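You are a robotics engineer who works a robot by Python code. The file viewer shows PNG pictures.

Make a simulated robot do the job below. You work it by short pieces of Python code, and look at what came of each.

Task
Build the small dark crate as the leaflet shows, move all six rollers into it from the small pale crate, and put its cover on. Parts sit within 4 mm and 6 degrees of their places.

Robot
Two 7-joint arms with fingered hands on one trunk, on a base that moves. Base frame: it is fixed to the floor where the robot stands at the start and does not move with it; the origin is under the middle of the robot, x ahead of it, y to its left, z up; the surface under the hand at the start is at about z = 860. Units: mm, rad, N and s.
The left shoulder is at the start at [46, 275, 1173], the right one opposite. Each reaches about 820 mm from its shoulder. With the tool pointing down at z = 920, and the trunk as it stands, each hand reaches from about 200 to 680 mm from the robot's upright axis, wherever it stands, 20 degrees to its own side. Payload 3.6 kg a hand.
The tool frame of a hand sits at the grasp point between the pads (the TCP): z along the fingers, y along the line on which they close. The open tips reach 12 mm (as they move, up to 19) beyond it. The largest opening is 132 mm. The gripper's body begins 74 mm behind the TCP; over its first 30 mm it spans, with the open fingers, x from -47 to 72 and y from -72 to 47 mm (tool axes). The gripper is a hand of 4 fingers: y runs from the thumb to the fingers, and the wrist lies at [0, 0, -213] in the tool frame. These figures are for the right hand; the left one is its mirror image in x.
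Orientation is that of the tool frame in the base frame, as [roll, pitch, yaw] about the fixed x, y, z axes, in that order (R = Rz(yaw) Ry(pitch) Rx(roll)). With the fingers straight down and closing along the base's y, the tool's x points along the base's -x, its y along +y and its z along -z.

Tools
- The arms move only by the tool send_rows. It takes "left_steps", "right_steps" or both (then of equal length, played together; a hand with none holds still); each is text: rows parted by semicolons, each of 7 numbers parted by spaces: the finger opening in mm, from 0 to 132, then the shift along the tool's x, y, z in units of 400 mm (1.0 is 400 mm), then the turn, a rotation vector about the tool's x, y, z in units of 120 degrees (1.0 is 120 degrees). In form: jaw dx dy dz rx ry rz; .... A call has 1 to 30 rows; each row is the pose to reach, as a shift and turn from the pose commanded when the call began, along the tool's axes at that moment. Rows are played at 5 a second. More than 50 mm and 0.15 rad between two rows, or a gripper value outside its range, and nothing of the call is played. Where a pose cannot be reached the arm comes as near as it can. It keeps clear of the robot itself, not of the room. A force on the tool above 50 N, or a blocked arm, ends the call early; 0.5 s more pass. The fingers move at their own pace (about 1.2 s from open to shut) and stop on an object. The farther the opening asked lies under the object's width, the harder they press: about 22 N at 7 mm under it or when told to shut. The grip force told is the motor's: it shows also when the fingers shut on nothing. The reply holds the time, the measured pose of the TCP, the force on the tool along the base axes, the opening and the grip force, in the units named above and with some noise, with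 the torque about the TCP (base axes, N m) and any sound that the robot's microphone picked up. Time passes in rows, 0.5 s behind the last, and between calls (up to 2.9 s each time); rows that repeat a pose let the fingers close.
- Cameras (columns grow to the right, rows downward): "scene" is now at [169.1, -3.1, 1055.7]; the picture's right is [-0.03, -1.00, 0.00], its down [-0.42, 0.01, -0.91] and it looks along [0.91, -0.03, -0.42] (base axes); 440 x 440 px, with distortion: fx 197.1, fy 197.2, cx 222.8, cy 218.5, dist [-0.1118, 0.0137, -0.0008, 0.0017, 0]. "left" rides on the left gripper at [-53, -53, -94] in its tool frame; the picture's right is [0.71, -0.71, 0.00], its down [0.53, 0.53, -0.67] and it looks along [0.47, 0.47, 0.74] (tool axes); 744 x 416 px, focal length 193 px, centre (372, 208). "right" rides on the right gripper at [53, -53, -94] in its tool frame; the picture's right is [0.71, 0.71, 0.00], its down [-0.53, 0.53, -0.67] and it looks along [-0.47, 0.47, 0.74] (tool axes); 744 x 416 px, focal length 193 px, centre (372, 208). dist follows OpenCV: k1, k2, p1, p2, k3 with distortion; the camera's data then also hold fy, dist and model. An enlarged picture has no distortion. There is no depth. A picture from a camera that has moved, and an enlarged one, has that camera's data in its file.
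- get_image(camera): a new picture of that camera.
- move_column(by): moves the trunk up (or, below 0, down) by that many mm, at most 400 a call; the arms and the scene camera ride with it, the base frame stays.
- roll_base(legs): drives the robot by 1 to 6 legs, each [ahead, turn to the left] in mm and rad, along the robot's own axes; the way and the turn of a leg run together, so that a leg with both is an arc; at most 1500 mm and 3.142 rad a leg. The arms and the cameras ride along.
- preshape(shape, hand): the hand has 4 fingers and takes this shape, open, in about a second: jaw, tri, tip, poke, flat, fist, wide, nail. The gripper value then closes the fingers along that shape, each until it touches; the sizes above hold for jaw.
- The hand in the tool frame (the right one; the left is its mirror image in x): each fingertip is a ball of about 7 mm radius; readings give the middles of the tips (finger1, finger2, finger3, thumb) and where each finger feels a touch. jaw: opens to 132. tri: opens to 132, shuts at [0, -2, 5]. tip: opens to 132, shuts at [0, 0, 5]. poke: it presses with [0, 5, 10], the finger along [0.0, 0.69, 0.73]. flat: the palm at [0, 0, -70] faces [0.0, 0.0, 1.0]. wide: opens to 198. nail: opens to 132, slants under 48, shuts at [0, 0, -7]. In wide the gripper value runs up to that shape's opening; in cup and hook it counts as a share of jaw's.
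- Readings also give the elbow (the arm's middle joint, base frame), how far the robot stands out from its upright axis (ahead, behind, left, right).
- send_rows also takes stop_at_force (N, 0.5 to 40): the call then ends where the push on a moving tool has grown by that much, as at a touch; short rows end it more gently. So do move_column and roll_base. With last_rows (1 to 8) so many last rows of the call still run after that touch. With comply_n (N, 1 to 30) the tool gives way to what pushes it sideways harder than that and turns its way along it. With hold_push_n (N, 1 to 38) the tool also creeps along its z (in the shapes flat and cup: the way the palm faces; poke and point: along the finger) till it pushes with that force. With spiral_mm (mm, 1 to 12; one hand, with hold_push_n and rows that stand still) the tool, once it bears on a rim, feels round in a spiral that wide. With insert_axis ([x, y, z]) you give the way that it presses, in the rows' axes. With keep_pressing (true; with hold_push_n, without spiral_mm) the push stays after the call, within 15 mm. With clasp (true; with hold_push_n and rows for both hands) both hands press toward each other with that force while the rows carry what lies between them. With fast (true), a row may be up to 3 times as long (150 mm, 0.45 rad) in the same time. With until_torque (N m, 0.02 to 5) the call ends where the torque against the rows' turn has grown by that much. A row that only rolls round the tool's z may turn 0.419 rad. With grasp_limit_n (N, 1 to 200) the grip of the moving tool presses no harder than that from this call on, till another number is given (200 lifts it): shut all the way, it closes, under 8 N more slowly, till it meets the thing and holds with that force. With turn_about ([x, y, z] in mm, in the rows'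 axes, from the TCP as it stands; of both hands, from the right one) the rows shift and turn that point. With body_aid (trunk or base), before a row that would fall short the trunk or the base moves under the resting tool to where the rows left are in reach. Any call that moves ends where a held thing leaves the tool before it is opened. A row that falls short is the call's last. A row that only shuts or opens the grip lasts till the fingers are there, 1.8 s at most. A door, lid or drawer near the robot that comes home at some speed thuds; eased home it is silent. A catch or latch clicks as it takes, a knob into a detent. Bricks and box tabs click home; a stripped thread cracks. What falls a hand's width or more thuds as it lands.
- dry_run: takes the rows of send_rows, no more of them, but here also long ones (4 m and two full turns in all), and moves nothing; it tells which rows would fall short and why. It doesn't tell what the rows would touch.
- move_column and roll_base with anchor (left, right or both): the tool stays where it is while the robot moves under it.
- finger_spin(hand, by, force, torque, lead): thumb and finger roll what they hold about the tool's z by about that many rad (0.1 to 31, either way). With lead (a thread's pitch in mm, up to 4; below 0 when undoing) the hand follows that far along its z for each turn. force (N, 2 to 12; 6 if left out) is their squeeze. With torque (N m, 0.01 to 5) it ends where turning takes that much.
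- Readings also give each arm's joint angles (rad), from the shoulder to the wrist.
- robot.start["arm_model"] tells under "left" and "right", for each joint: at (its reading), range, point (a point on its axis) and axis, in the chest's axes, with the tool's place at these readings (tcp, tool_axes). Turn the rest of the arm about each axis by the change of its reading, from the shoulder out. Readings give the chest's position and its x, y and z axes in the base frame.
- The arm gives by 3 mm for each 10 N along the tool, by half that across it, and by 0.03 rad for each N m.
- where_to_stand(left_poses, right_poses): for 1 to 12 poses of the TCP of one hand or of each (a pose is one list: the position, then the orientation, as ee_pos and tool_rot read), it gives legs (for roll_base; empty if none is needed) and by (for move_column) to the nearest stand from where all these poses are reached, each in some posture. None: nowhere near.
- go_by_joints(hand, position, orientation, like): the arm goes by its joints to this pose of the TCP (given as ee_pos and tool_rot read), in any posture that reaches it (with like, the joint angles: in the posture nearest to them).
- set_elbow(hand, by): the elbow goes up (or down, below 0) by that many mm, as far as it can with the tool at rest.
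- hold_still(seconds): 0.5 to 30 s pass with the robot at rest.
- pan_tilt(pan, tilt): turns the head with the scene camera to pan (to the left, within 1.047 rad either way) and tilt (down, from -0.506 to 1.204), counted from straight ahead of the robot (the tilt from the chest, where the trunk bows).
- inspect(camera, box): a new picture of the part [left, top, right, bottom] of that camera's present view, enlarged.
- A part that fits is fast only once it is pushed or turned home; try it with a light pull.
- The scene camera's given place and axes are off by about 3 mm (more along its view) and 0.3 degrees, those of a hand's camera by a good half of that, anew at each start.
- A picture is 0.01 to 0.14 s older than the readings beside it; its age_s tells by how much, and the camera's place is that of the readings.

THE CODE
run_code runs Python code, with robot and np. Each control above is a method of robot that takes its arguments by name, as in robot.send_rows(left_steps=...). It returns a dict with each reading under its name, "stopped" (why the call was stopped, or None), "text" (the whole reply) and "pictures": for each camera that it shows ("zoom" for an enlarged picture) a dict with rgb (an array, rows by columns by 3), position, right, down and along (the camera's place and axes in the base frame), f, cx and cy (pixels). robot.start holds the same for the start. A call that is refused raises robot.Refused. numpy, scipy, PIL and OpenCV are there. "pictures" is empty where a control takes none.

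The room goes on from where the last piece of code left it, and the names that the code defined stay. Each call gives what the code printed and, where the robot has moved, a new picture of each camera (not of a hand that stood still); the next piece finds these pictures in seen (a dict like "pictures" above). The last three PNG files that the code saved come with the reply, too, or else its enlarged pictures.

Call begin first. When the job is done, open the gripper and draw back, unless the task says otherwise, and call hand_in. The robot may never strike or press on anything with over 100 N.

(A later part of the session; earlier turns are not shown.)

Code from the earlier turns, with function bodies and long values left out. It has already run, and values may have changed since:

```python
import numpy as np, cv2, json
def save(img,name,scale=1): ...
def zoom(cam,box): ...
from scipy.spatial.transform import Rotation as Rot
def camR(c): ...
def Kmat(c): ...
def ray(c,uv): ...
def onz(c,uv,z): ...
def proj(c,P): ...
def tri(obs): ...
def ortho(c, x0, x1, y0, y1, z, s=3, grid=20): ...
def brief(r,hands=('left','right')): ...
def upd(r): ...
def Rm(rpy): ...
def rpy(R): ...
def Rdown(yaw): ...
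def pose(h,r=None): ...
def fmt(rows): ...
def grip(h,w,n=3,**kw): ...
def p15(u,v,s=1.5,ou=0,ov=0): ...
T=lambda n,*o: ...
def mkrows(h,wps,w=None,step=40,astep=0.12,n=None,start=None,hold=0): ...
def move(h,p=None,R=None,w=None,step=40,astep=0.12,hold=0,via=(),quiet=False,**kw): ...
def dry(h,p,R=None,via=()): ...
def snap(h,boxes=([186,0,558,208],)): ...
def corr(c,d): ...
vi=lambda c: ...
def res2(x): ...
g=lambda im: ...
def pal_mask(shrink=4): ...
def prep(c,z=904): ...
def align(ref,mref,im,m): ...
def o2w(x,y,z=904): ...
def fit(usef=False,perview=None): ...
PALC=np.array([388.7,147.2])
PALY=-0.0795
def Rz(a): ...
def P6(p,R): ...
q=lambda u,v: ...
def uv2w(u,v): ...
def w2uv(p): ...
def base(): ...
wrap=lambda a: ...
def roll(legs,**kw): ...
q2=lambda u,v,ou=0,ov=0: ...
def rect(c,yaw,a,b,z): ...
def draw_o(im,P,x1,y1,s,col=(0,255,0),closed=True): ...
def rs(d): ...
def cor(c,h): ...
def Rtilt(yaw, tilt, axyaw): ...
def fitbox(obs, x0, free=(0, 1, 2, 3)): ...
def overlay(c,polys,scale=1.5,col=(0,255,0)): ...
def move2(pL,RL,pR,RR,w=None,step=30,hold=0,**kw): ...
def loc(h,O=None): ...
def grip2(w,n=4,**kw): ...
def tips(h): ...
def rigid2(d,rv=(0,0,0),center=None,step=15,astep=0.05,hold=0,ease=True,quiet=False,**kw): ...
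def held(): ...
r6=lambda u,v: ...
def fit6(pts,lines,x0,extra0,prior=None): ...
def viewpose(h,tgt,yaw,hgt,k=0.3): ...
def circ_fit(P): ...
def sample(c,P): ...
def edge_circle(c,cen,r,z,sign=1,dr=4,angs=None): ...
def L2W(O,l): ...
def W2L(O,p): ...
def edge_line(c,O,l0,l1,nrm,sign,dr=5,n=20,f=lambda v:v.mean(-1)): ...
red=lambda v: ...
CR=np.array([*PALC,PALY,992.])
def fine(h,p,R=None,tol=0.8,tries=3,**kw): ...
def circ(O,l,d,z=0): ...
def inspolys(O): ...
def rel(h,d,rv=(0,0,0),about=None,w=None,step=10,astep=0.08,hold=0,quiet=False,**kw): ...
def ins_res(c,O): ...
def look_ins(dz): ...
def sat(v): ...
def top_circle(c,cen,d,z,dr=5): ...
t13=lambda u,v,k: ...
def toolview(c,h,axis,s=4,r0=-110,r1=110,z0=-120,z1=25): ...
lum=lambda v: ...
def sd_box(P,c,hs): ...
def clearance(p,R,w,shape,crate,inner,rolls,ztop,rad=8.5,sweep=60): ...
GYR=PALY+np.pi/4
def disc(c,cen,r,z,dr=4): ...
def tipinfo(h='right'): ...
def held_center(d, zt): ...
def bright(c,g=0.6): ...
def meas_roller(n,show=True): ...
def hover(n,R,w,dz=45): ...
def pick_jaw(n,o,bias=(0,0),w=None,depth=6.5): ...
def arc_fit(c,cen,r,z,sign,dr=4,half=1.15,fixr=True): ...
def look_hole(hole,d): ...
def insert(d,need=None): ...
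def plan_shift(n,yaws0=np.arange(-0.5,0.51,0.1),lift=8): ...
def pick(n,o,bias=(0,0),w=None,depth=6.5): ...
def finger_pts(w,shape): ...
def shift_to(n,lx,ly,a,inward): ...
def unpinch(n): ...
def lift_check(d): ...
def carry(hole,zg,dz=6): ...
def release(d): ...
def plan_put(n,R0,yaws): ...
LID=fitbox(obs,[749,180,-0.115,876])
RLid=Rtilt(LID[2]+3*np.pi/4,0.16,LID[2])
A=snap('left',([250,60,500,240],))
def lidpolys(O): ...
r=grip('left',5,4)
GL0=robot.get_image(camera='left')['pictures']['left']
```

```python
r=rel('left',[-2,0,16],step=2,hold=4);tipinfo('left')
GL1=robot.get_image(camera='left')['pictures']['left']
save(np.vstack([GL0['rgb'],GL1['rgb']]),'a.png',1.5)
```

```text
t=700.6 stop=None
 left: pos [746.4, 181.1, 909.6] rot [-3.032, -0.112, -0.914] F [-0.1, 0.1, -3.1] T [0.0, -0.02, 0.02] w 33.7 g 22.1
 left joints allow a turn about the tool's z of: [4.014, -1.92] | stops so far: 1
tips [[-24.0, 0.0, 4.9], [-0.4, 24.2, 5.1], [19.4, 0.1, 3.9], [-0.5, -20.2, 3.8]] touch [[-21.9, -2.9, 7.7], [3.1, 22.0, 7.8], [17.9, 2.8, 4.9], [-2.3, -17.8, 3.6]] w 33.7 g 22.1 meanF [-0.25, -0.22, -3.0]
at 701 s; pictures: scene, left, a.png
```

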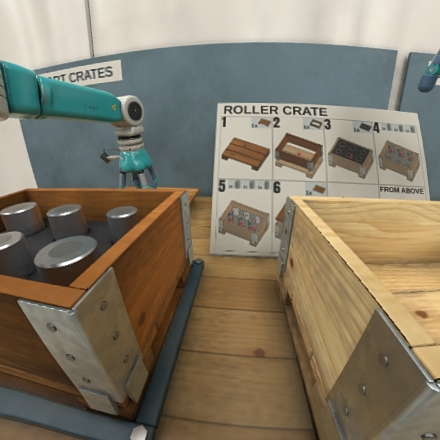

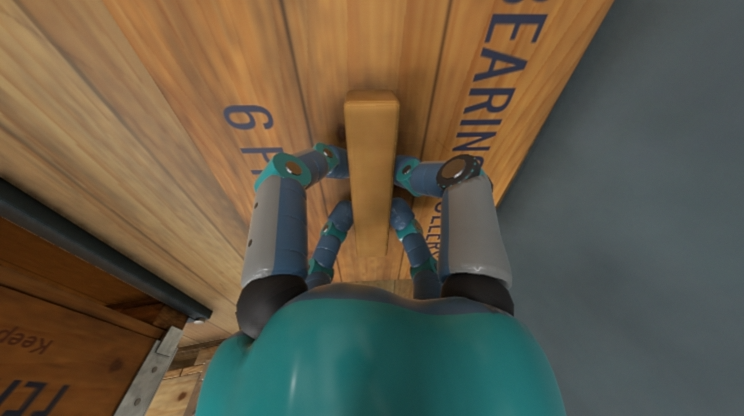

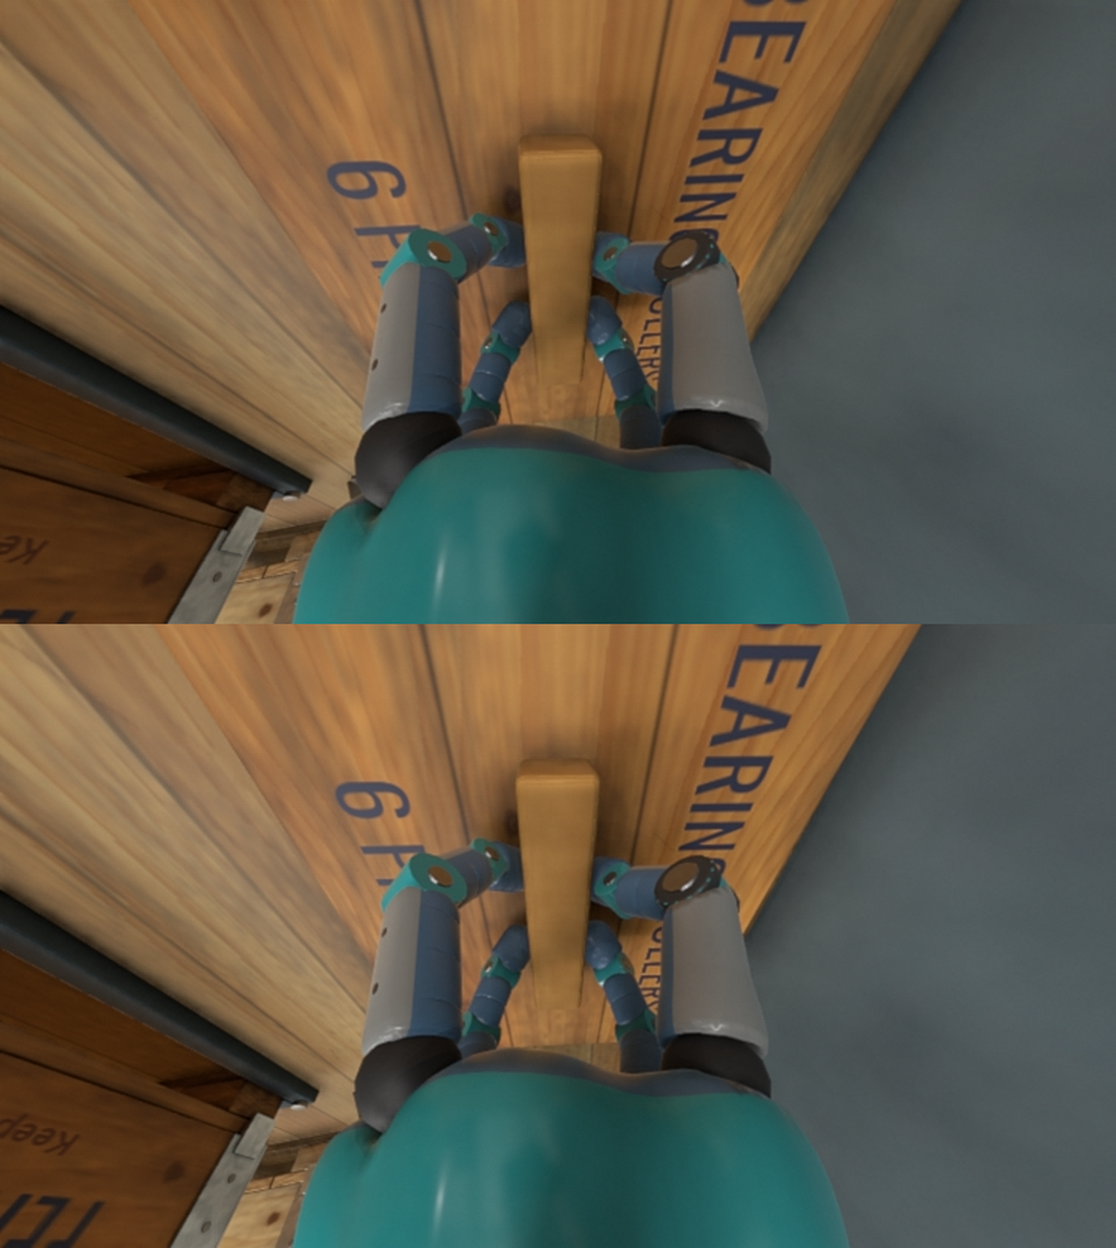

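```python
r=rel('left',[-25,5,60],step=8,hold=2);tipinfo('left')
A=snap('left',([60,0,680,346],));GL2=cor(A[0],'left')
save(A[0]['rgb'],'a.png',2)
```

```text
t=703.3 stop=None
 left: pos [720.9, 185.3, 972.1] rot [-3.032, -0.112, -0.914] F [-0.6, -0.8, -2.0] T [0.03, 0.06, 0.01] w 33.7 g 22.2
 left joints allow a turn about the tool's z of: [4.189, -1.745] | stops so far: 1
tips [[-24.0, 0.0, 4.9], [-0.4, 24.2, 5.1], [20.5, 0.1, 3.9], [-0.5, -20.2, 3.8]] touch [[-22.3, -3.0, 8.2], [3.9, 21.8, 7.5], [18.0, 3.4, 5.0], [-1.9, -17.6, 4.4]] w 33.7 g 22.2 meanF [0.11, -0.02, -2.86]
at 704 s; pictures: scene, left, a.png
```

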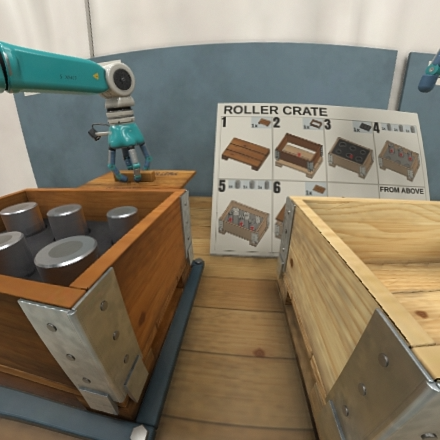

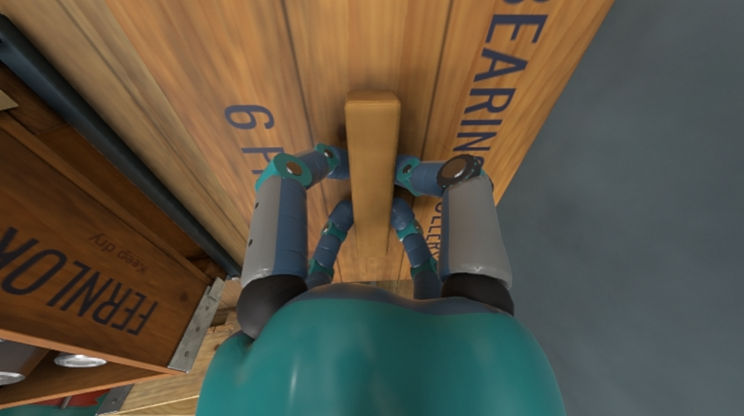

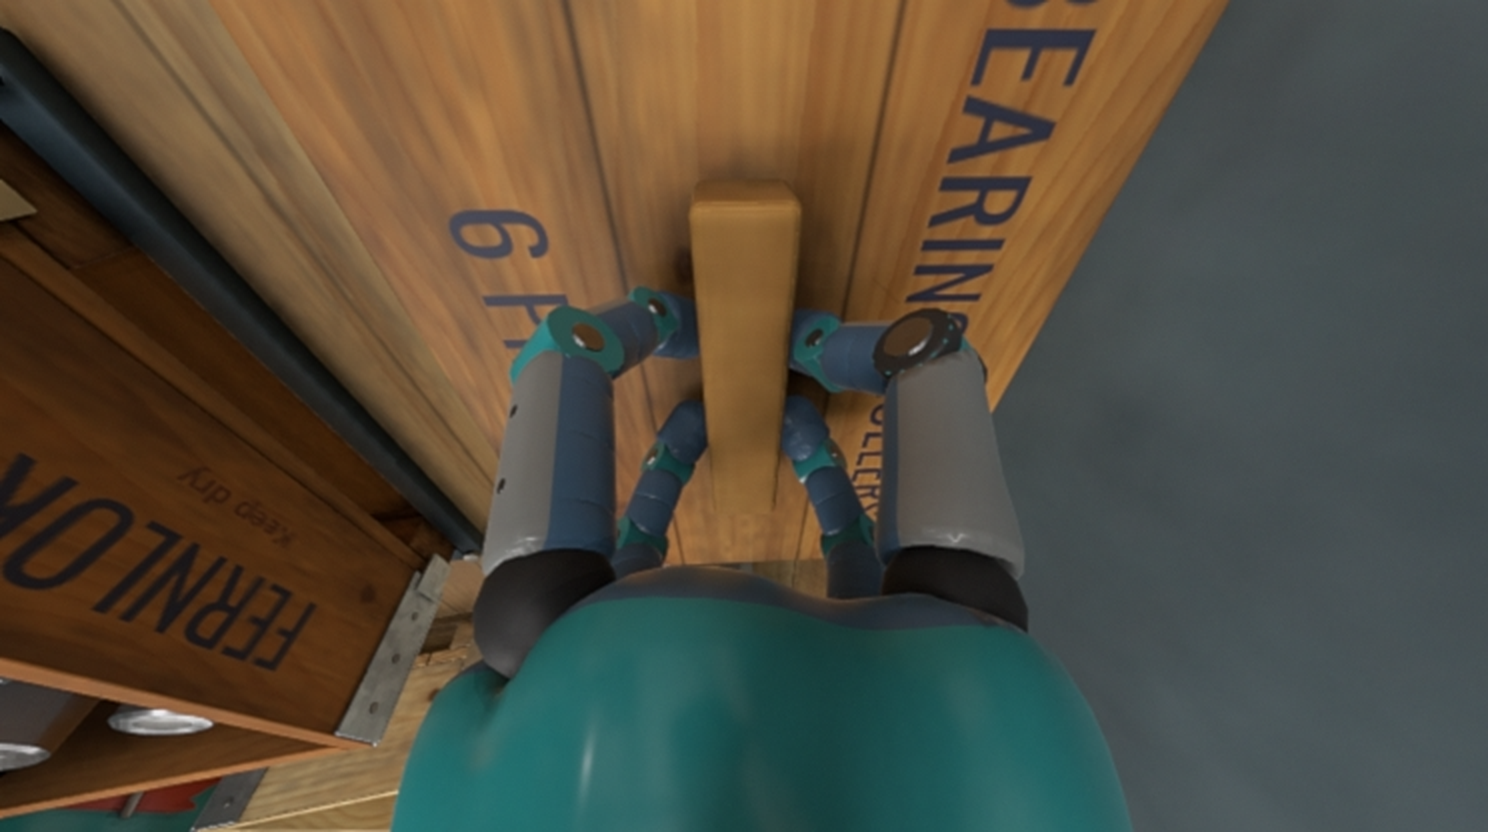

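```python
lines=[(GL2,(-100,0,0),(0,1,0),[q2(208,0),q2(497,452)]),(GL2,(100,0,0),(0,1,0),[q2(1228,0),q2(994,410)]),
(GL2,(-33.3,0,0),(0,1,0),[q2(566,0),q2(632,283),q2(682,555)]),(GL2,(33.3,0,0),(0,1,0),[q2(902,0),q2(843,305),q2(799,555)]),
(GL2,(0,-140,0),(1,0,0),[q2(680,566),q2(820,560)]),(GL2,(0,55,0),(1,0,0),[q2(705,181),q2(780,180)]),(GL2,(0,-55,24),(1,0,0),[q2(720,515),q2(770,513)])]
p,R=pose('left')
X=fit6([],lines,[p[0],p[1],p[2]-19,LID[2],0,0],[])
Rl=Rz(X[3])@Rot.from_rotvec([X[4],X[5],0]).as_matrix()
HT=R.T@(X[:3]-p);HR=R.T@Rl;print('lid in hand',HT,Rl.T@(p-X[:3]))
def hand_for(pl,Rl_): Rh=Rl_@HR.T;return np.array(pl)-Rh@HT,Rh
def polys6(pl,Rl_): 
    f=lambda a,b_,z:[pl+Rl_@[sx*a/2,sy*b_/2,z] for sx,sy in((1,1),(1,-1),(-1,-1),(-1,1))]
    return [f(200,280,0),f(22,110,24),f(66.6,280,0)]
save(overlay(GL2,polys6(X[:3],Rl),2),'a.png')
```

```text
pos [719.43 183.21 950.54] yaw,rx,ry [-0.1214, -0.0056, -0.1151] extra []
[-0.7  0.3  0.3  0.3 -0.2  1.7 -0.4 -0.3 -1.  -0.1  0.4 -0.1  0.1 -0.  -0.1 -0.3]
lid in hand [-1.72  4.71 21.02] [ 3.67  2.04 21.19]
at 704 s; pictures: a.png
```

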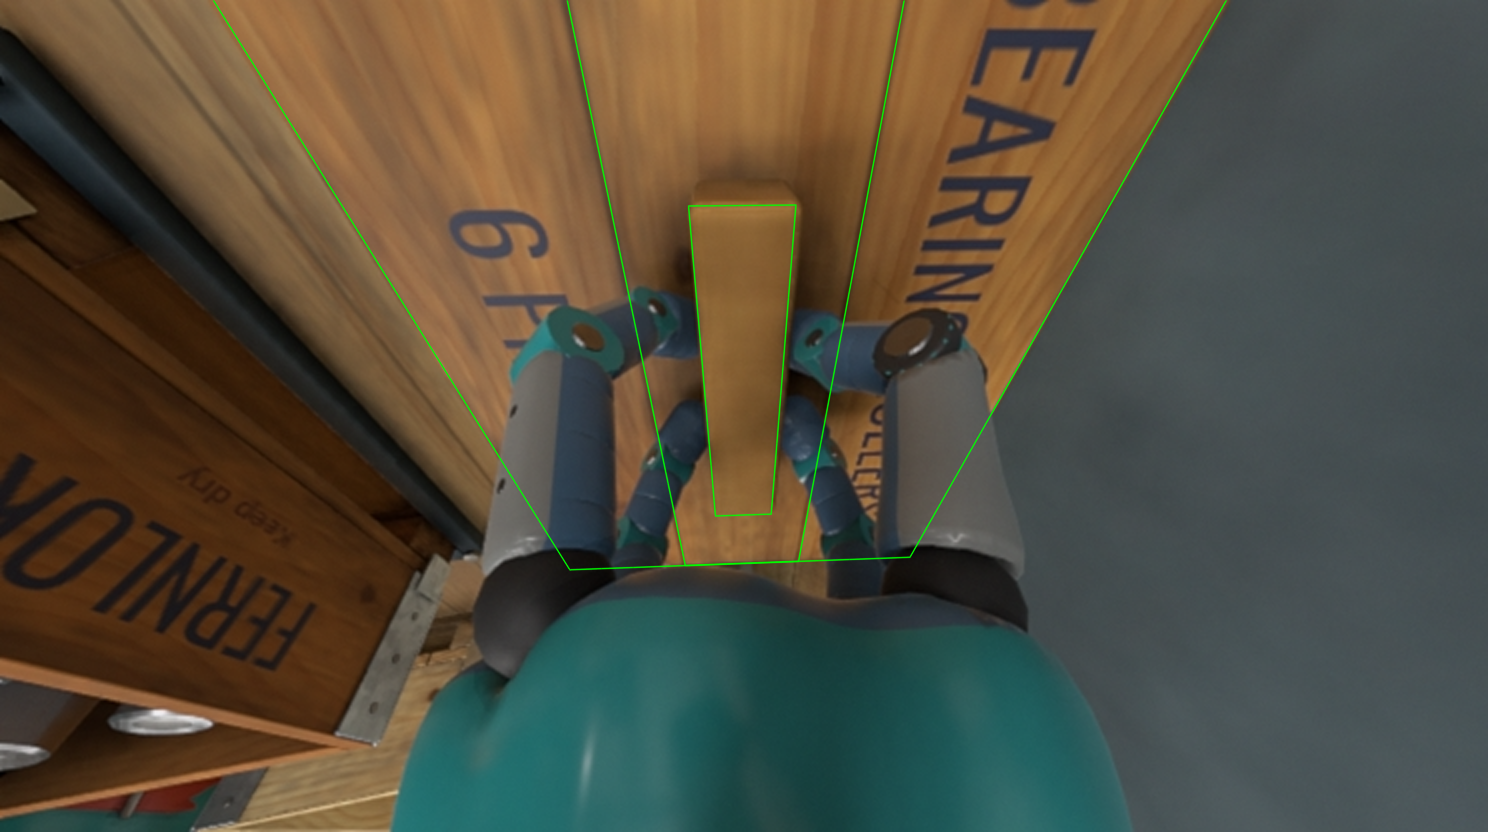

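```python
p1,R1=hand_for([670,190,1050],Rz(PALY))
r=move('left',p1,R1,step=10,astep=0.03,hold=2);tipinfo('left')
r=upd(robot.move_column(by=70));print(r['chest position'],r['stopped'])
roll([[-90,0]]);tipinfo('left')
p1,R1=hand_for([*PALC,1040],Rz(PALY));p2,_=hand_for([*PALC,999],Rz(PALY))
dry('left',p2,R1,via=[(p1,R1)])
```

```text
t=706.9 stop=None
 left: pos [673.7, 194.5, 1068.3] rot [-3.112, -0.031, -0.869] F [0.4, 0.6, -3.0] T [0.01, 0.06, 0.04] w 34.3 g 22.2
 left joints allow a turn about the tool's z of: [4.189, -1.571] | stops so far: 1
tips [[-22.8, -0.3, 5.4], [0.5, 22.8, 5.1], [20.5, 0.1, 3.9], [-0.4, -21.1, 3.5]] touch [[-21.4, -3.1, 8.1], [2.9, 20.6, 8.2], [19.4, 2.5, 5.0], [-1.8, -18.8, 4.2]] w 34.3 g 22.2 meanF [-0.07, -0.08, -2.61]
[57.7, -46.3, 1223.2] None
base [-34.1  -42.    -0.09] uv [-30.66 -44.58] None ['stops so far: 1']
tips [[-22.9, -0.2, 4.3], [0.4, 23.1, 3.5], [20.5, 0.1, 3.9], [0.1, -21.1, 4.8]] touch [[-20.5, -3.0, 7.4], [2.3, 20.9, 7.9], [19.6, 2.5, 5.5], [-1.7, -19.4, 3.9]] w 33.5 g 22.0 meanF None
every row is in reach
left fingertips at the last pose, as now bent (base frame): [[378.0, 167.0, 1015.0], [375.0, 134.0, 1015.0], [406.0, 133.0, 1017.0], [409.0, 163.0, 1016.0]]
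at 710 s; pictures: scene, right, left
```

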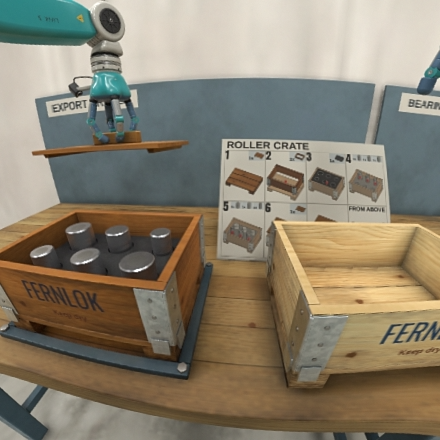

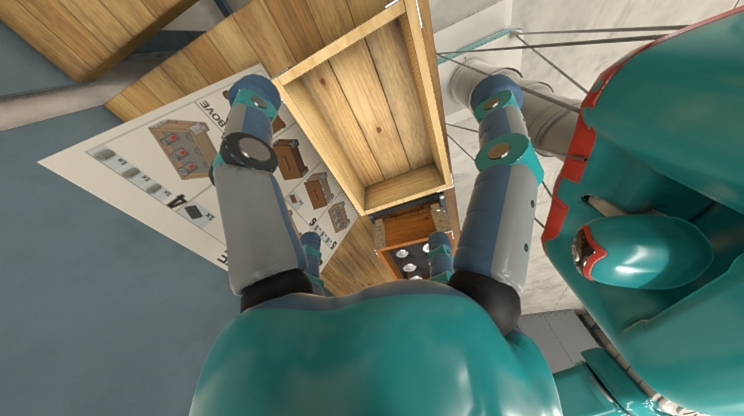

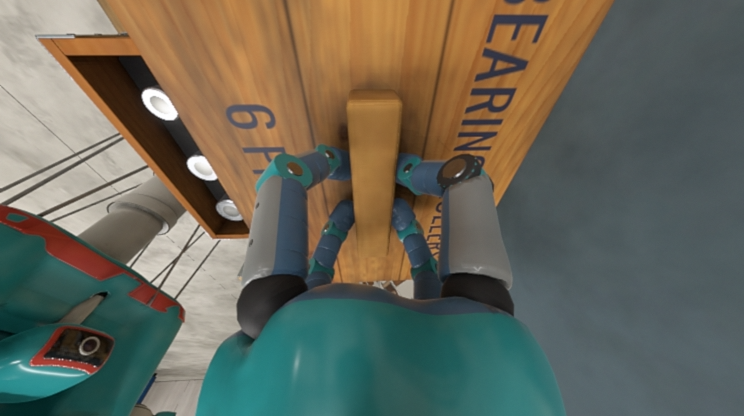

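```python
zU=cor(zoom('scene',[25,100,195,200]),'scene');save(zU['rgb'],'c.png',2.5)
p1,R1=hand_for([*PALC,1035],Rz(PALY))
r=move('left',p1,R1,via=[(p1+[0,0,50],R1)],step=12,hold=2);tipinfo('left')
dry('right',L2W(CR,(0,-240,130)),Rdown(GYR),via=[(L2W(CR,(0,-300,200)),Rdown(GYR))])
move('right',L2W(CR,(0,-240,130)),Rdown(GYR),via=[(L2W(CR,(0,-300,200)),Rdown(GYR))])
upd(robot.pan_tilt(pan=0.55,tilt=0.35))
def lid_now():
    p,R=pose('left');return p+R@HT,R@HR
def look_lid():
    upd(robot.hold_still(seconds=0.5))
    c0=cor(robot.get_image(camera='right')['pictures']['right'],'right');u,v=proj(c0,L2W(CR,(0,-140,5)))[0]
    a=cor(zoom('right',[u-110,v-60,u+110,v+63]),'right')
    s0=cor(robot.get_image(camera='scene')['pictures']['scene'],'scene');out=[a]
    for l in ((-100,140,10),(-100,-140,10),(100,-140,10)):
        u,v=proj(s0,L2W(CR,l))[0];out.append(cor(zoom('scene',[u-37,v-37,u+37,v+37]),'scene'))
    pl,Rl_=lid_now();polys=[rect(CR,CR[2],200,280,992),polys6(pl,Rl_)[0]];cols=[(0,255,0),(0,255,255)]
    save(overlay(a,polys,2,cols),'a.png');save(np.hstack([overlay(o,polys,1.5,cols) for o in out[1:]]),'b.png')
    print('lid by hand',W2L(CR,pl),Rot.from_matrix(Rz(-PALY)@Rl_).as_rotvec().round(4).tolist());return out
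VV=look_lid()
```

```text
t=715.3 stop=None
 left: pos [393.4, 147.5, 1056.8] rot [-3.111, -0.032, -0.869] F [0.0, -0.4, -2.7] T [0.02, -0.02, 0.0] w 34.1 g 22.1
 left joints allow a turn about the tool's z of: [4.887, -0.873] | stops so far: 1
tips [[-22.9, -0.2, 4.3], [0.4, 23.1, 3.5], [21.3, 0.4, 4.3], [0.1, -21.5, 4.4]] touch [[-20.6, -3.5, 7.6], [3.1, 21.7, 8.0], [19.2, 3.3, 5.6], [-2.4, -19.5, 4.5]] w 34.1 g 22.1 meanF [0.23, -0.13, -2.99]
every row is in reach
right fingertips at the last pose, as now bent (base frame): [[313.0, -138.0, 1117.0], [321.0, -36.0, 1117.0], [424.0, -44.0, 1117.0], [415.0, -146.0, 1117.0]]
t=717.4 stop=None
 right: pos [372.2, -91.0, 1122.4] rot [3.141, -0.005, -2.437] F [0.1, 0.1, 0.5] T [0.0, -0.05, -0.01] w 130.4 g 0.0
 right joints allow a turn about the tool's z of: [4.538, -2.094] | stops so far: 1
lid by hand [ 1.63 -1.2  43.6 ] [-0.0043, -0.0028, -0.0023]
at 719 s; pictures: scene, right, left, c.png, a.png, b.png
```

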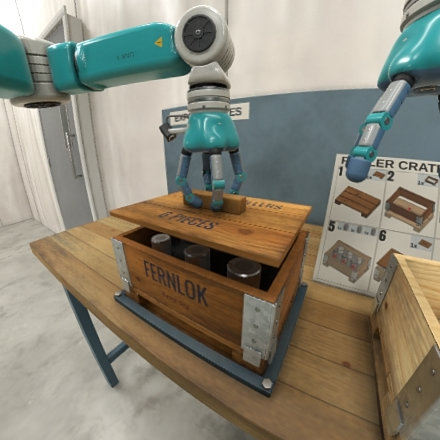

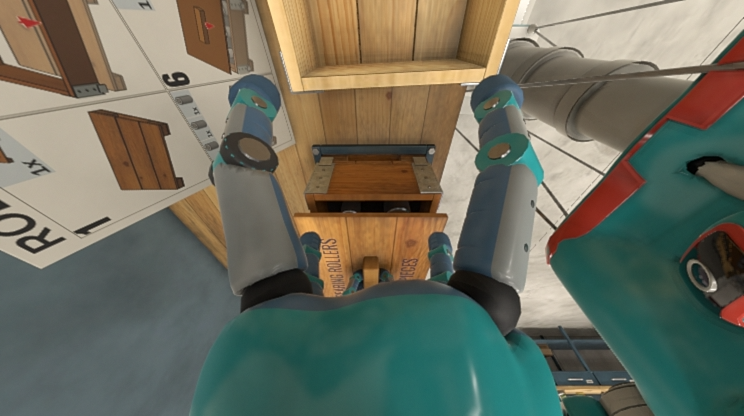

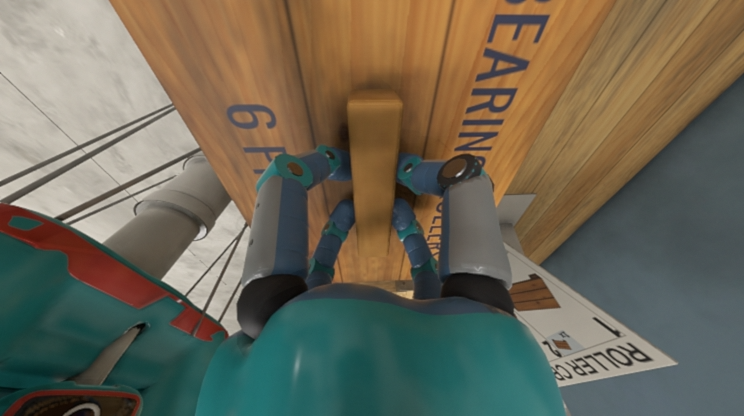

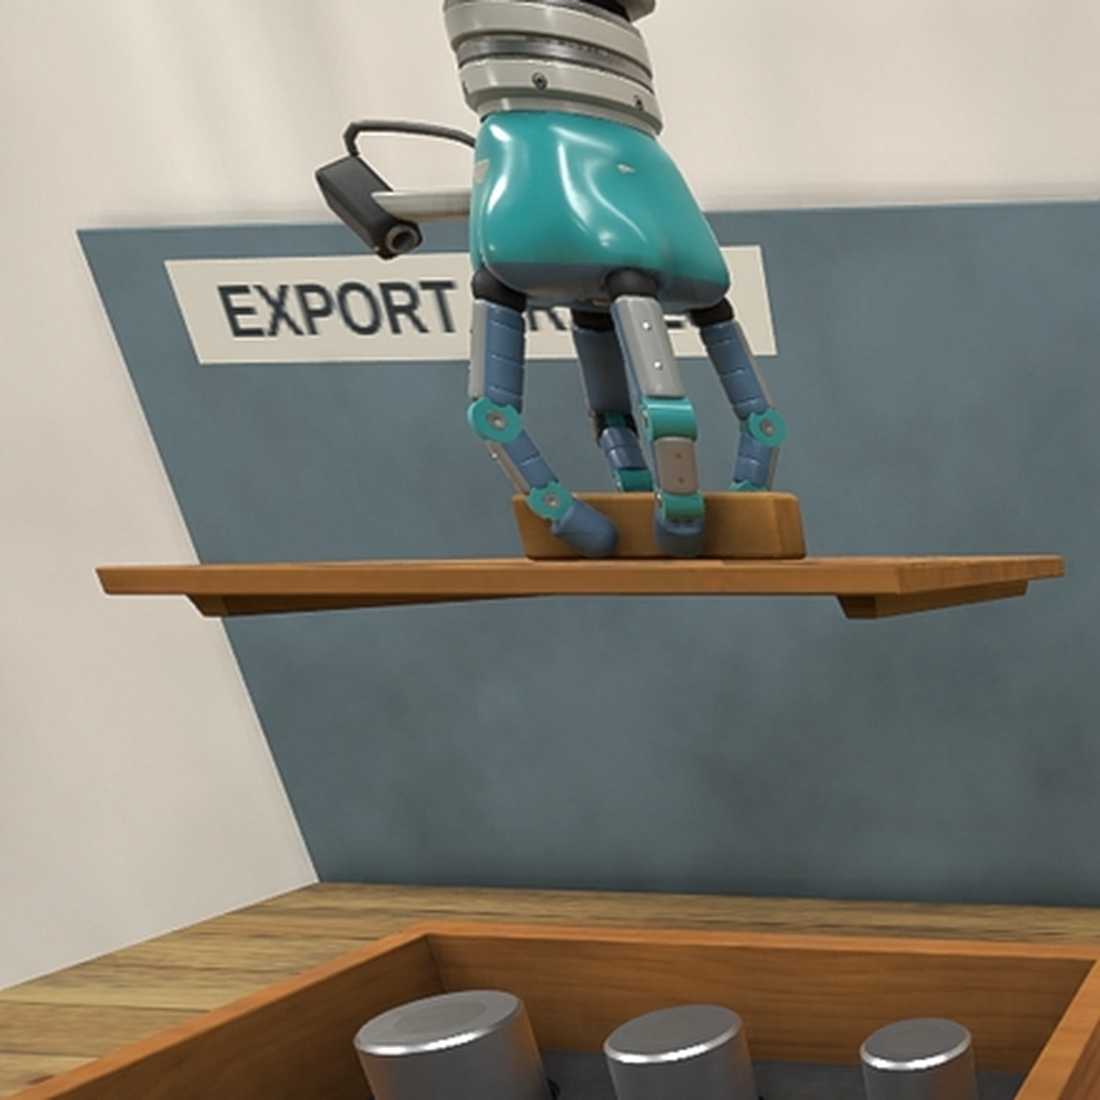

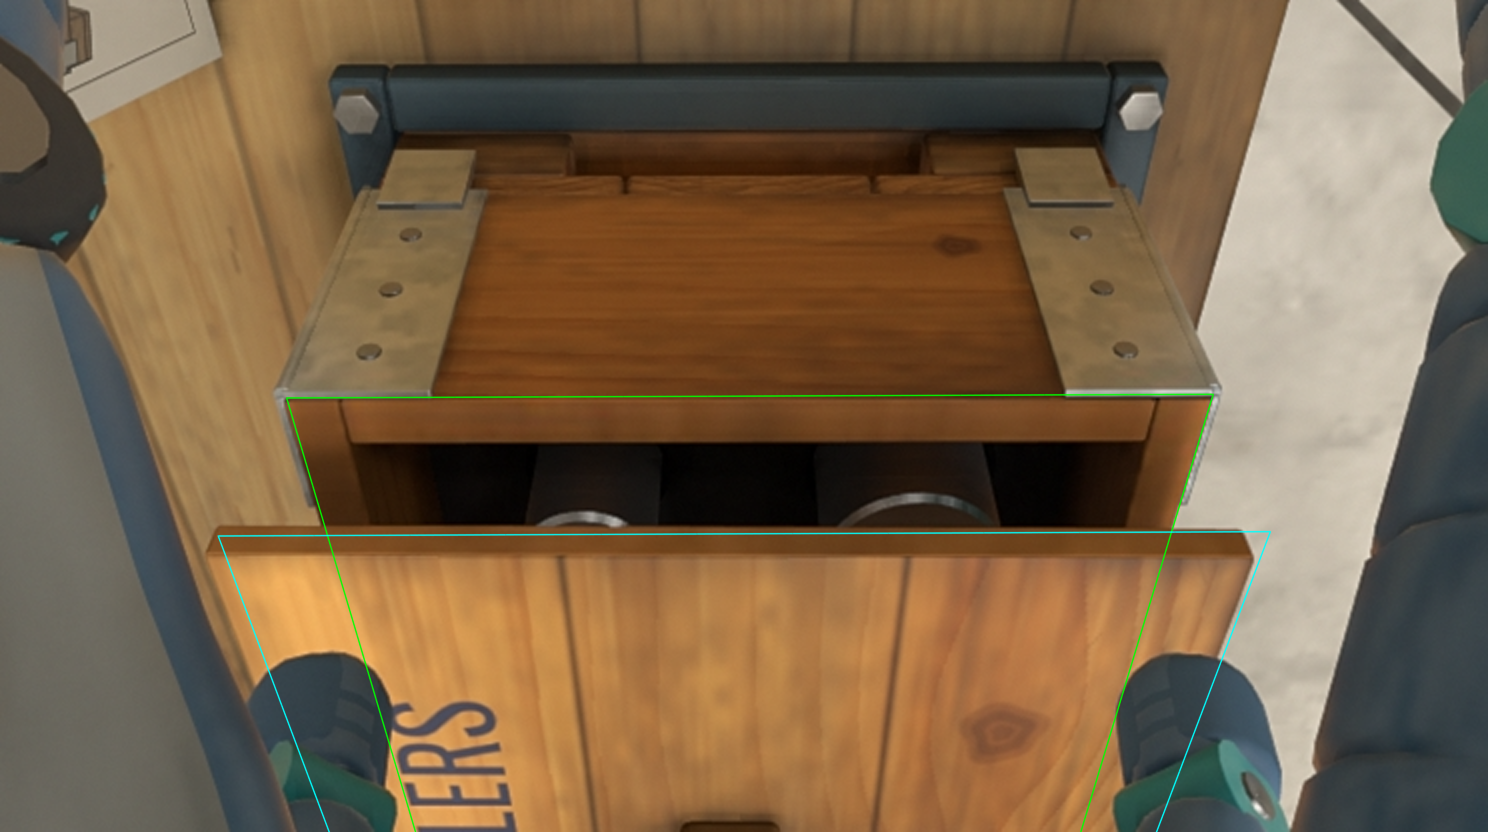

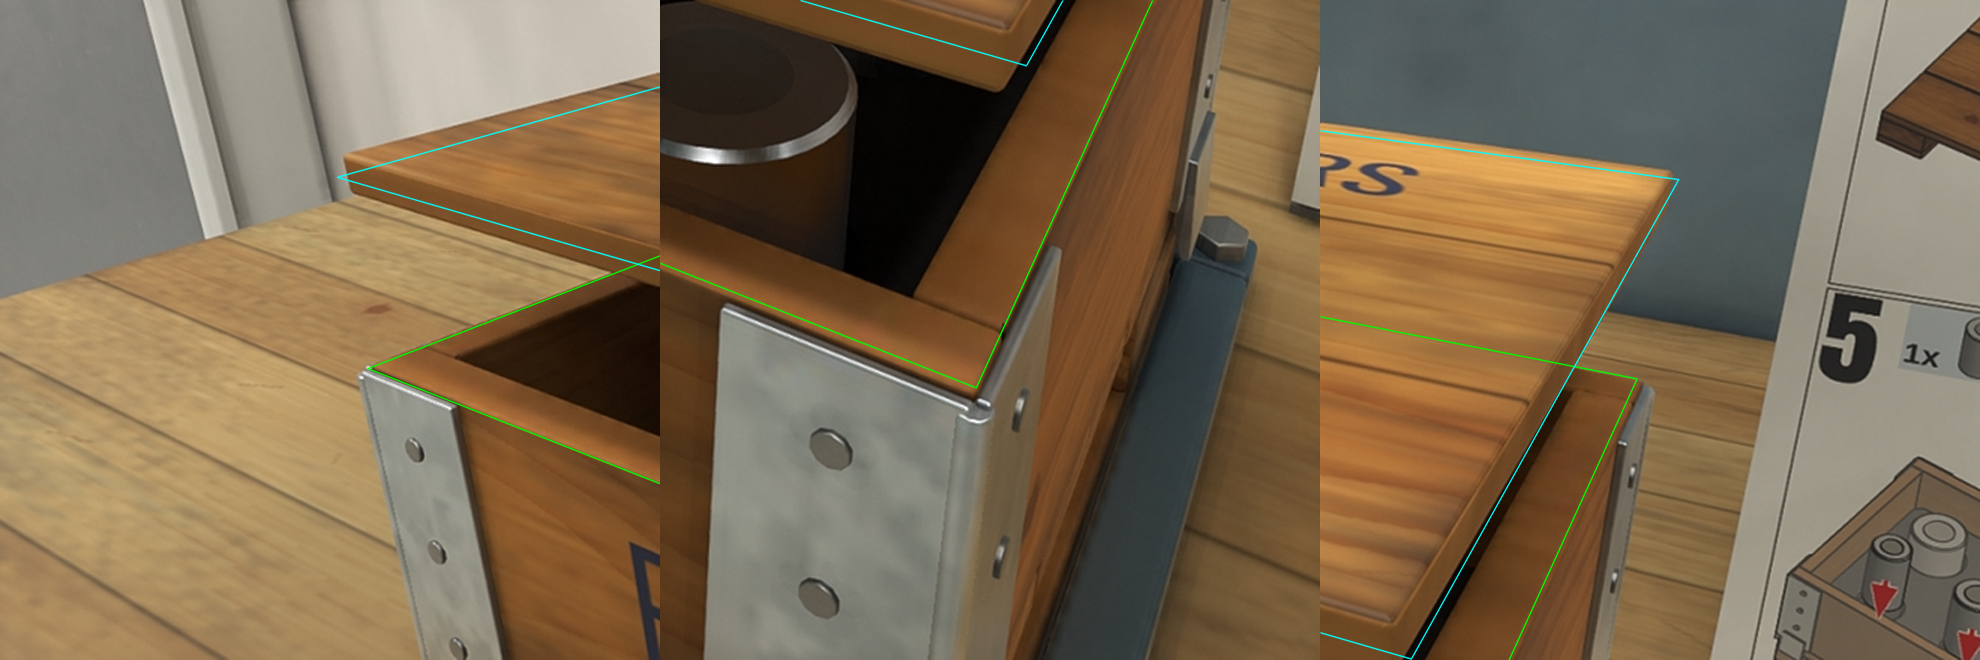

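```python
print(CR, pose('left'))
print(lid_now())
```

```text
[388.7  147.2   -0.08 992.  ] (array([ 394. ,  147.7, 1056.8]), array([[ 0.65, -0.76,  0.04],
       [-0.76, -0.65, -0.  ],
       [ 0.03, -0.03, -1.  ]]))
(array([ 390.23,  145.88, 1035.6 ]), array([[ 1.  ,  0.08, -0.  ],
       [-0.08,  1.  ,  0.  ],
       [ 0.  , -0.  ,  1.  ]]))
at 719 s; pictures: none, as the robot has not moved
```

```python
VV=look_lid()
for k in range(4): print(VV[k]['position'], VV[k]['rgb'].shape)
r=robot.get_image(camera='right'); save(r['pictures']['right']['rgb'],'c.png',1.5)
```

```text
lid by hand [ 1.63 -1.2  43.6 ] [-0.0043, -0.0028, -0.0023]
[ 366.11 -164.87 1215.48] (416, 744, 3)
[ 122.9    -4.53 1134.96] (440, 440, 3)
[ 122.9    -4.53 1134.96] (440, 440, 3)
[ 122.9    -4.53 1134.96] (440, 440, 3)
at 720 s; pictures: scene, a.png, b.png, c.png
```

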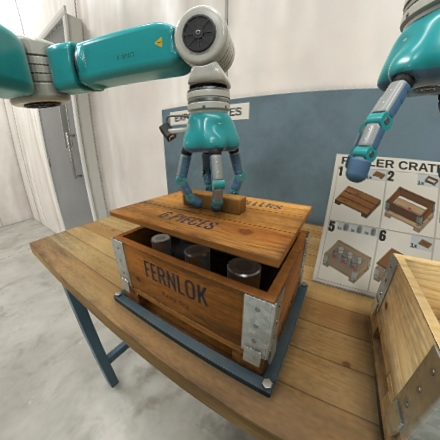

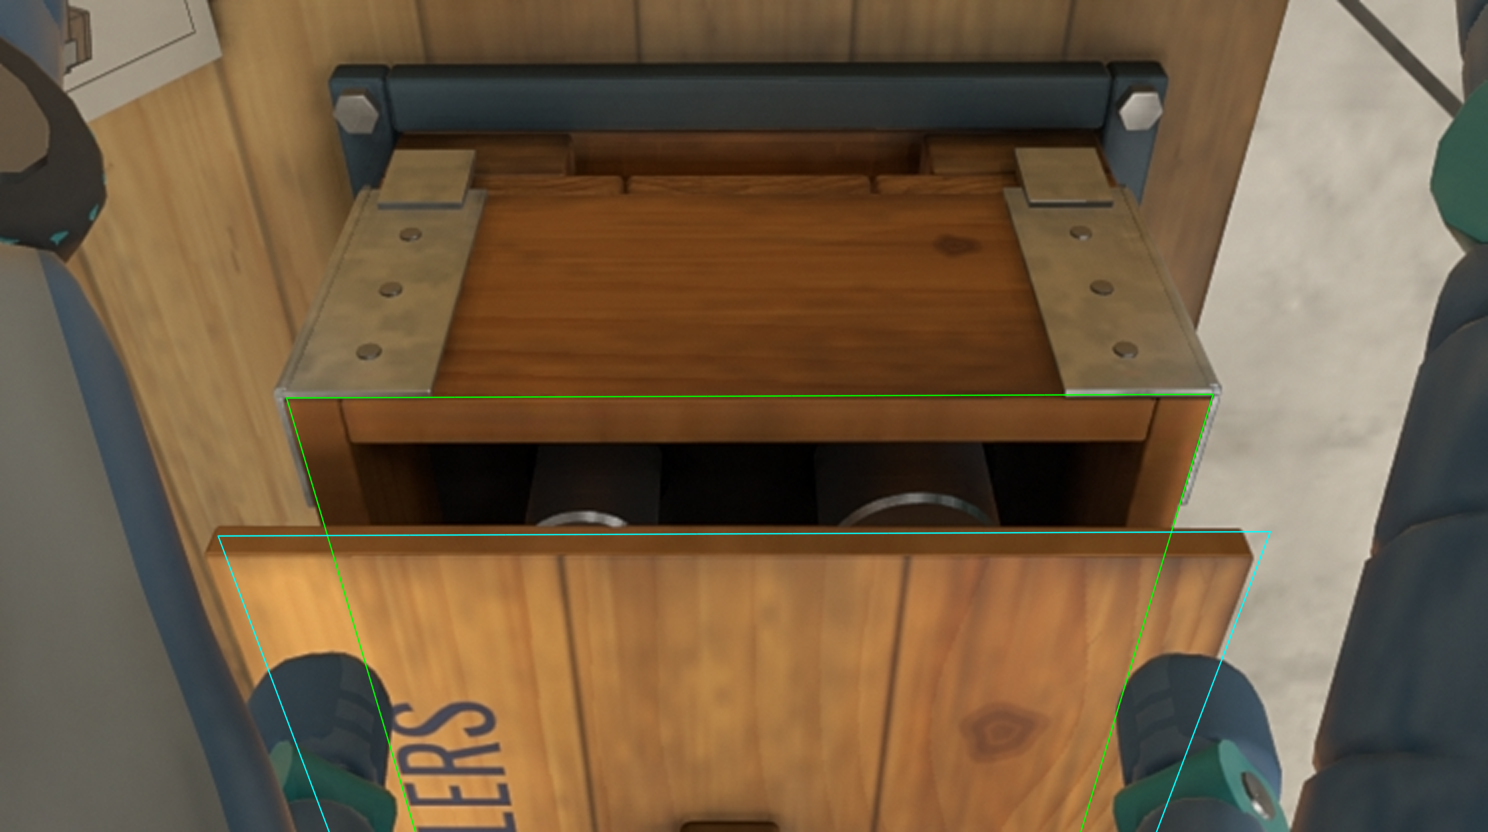

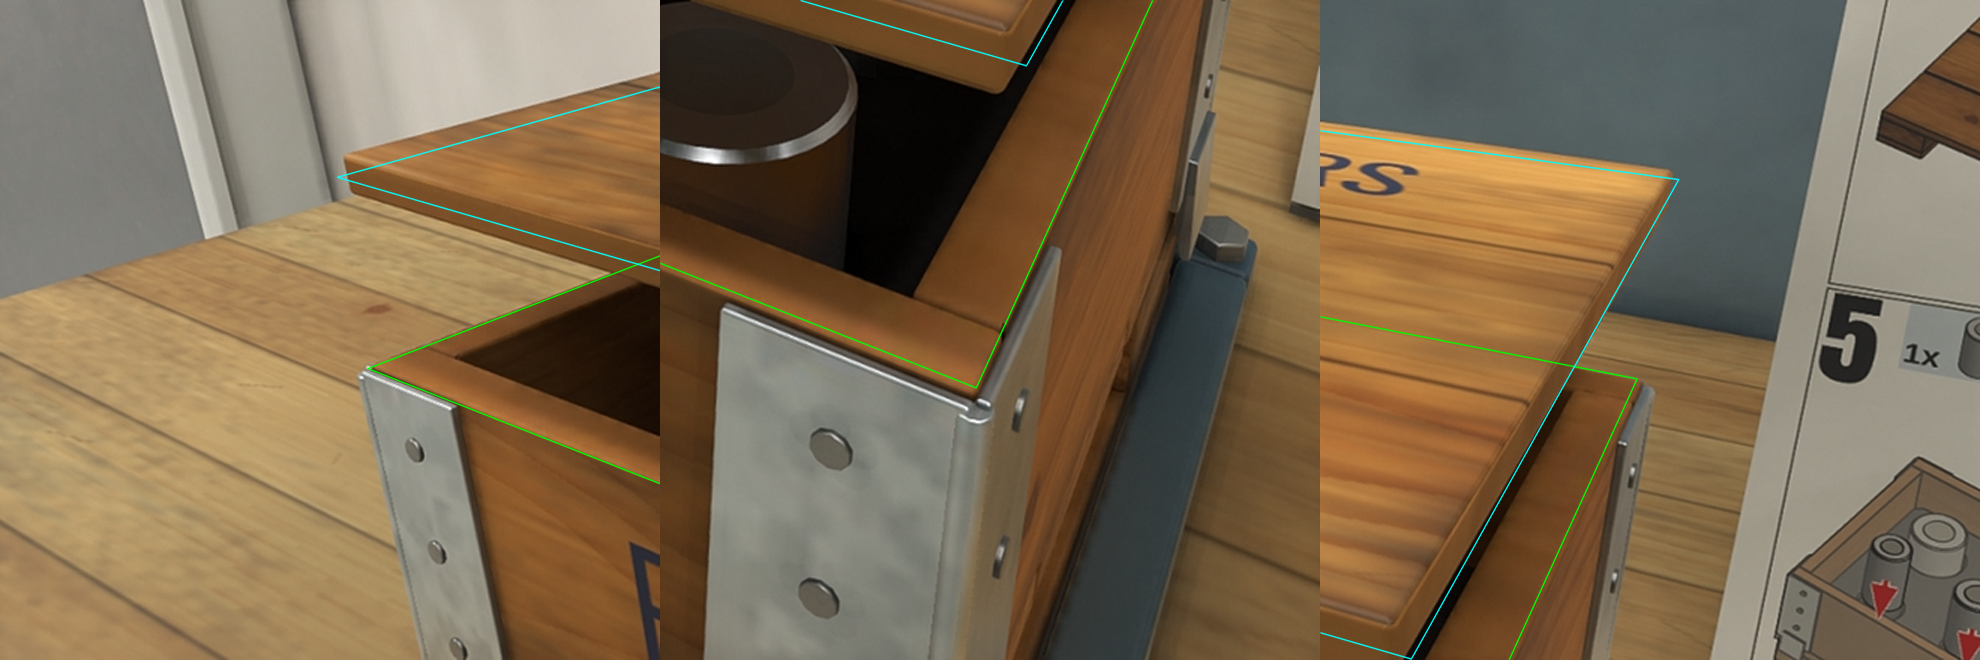

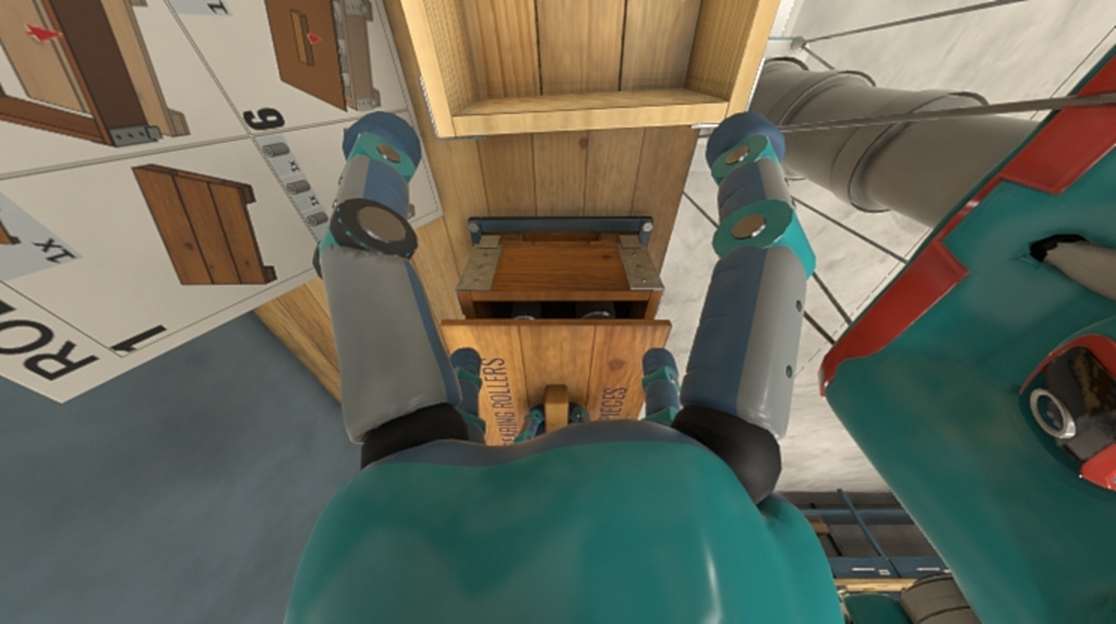

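```python
a,s1,s2,s3=VV
pts=[(a,(100,-140,0),q2(207,553)),(a,(-100,-140,0),q2(1253,557)),(a,(100,-140,-8),q2(218,526)),(a,(-100,-140,-8),q2(1242,530)),
(s1,(-100,140,0),p15(344,156)),(s1,(-100,140,-8),p15(351,193)),(s2,(-100,-140,0),p15(1010,33,ou=660)),(s2,(-100,-140,-8),p15(1001,94,ou=660)),(s3,(100,-140,0),p15(1671,171,ou=1320))]
xl=fit6(pts,[],[390,146,1038,PALY,0,0],[])
pts=[(a,(100,-140,0),q2(287,398)),(a,(-100,-140,0),q2(1213,395)),(a,(88,-128,0),q2(349,443)),(a,(-88,-128,0),q2(1146,440)),
(s1,(-100,140,0),p15(369,369)),(s1,(-88,128,0),p15(455,358)),(s2,(-100,-140,0),p15(976,395,ou=660)),(s2,(-88,-128,0),p15(914,297,ou=660)),(s3,(100,-140,0),p15(1640,379,ou=1320))]
xc=fit6(pts,[],[390,146,992,PALY,0,0],[])
print(Rz(-PALY)@(xl[:3]-xc[:3]), xl[3:6]-xc[3:6])
```

```text
pos [ 393.65  148.64 1037.76] yaw,rx,ry [-0.0863, -0.0031, 0.0017] extra []
[ 0.4  0.1  0.3  0.6 -0.2 -0.5  0.7 -0.2  0.2  1.   0.  -0.5 -0.  -0.1 -0.2 -0.   0.   0.  -0.5  0.6 -0.7 -0.4  0.5 -0.5 -0.2  0.7 -0.7]
pos [388.74 147.05 992.29] yaw,rx,ry [-0.0814, 0.0009, -0.0047] extra []
[ 0.   0.2  0.1  0.4  0.  -0.1  0.4 -0.8 -0.4  0.8  0.1 -0.2 -0.2  0.2  0.   0.2 -0.1  0.  -0.2  0.4 -0.2 -0.5  0.5 -0.4 -0.1  0.5 -0.3]
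[ 4.77  1.98 45.47] [-0.   -0.    0.01]
at 720 s; pictures: none, as the robot has not moved
```

```python
p,R=pose('left')
Rl_=Rz(xl[3])@Rot.from_rotvec([xl[4],xl[5],0]).as_matrix()
HT=R.T@(xl[:3]-p);HR=R.T@Rl_
ph,Rh=hand_for([388.7,147.1,992+22.5],Rz(-0.0805))
print(ph-p,Rot.from_matrix(Rh@R.T).as_rotvec())
r=move('left',ph,Rh,step=6,hold=2,stop_at_force=5)
VV=look_lid()
```

```text
[ -4.98  -1.6  -23.26] [ 0.   -0.    0.01]
t=721.6 stop=None
 left: pos [388.4, 147.7, 1032.3] rot [-3.108, -0.025, -0.864] F [-0.6, -0.2, -2.0] T [-0.03, -0.01, 0.01] w 33.7 g 22.1
 left joints allow a turn about the tool's z of: [5.061, -0.873] | stops so far: 1
lid by hand [-0.72  1.53 21.37] [0.004, 0.0045, -0.0017]
at 722 s; pictures: scene, left, a.png, b.png
```

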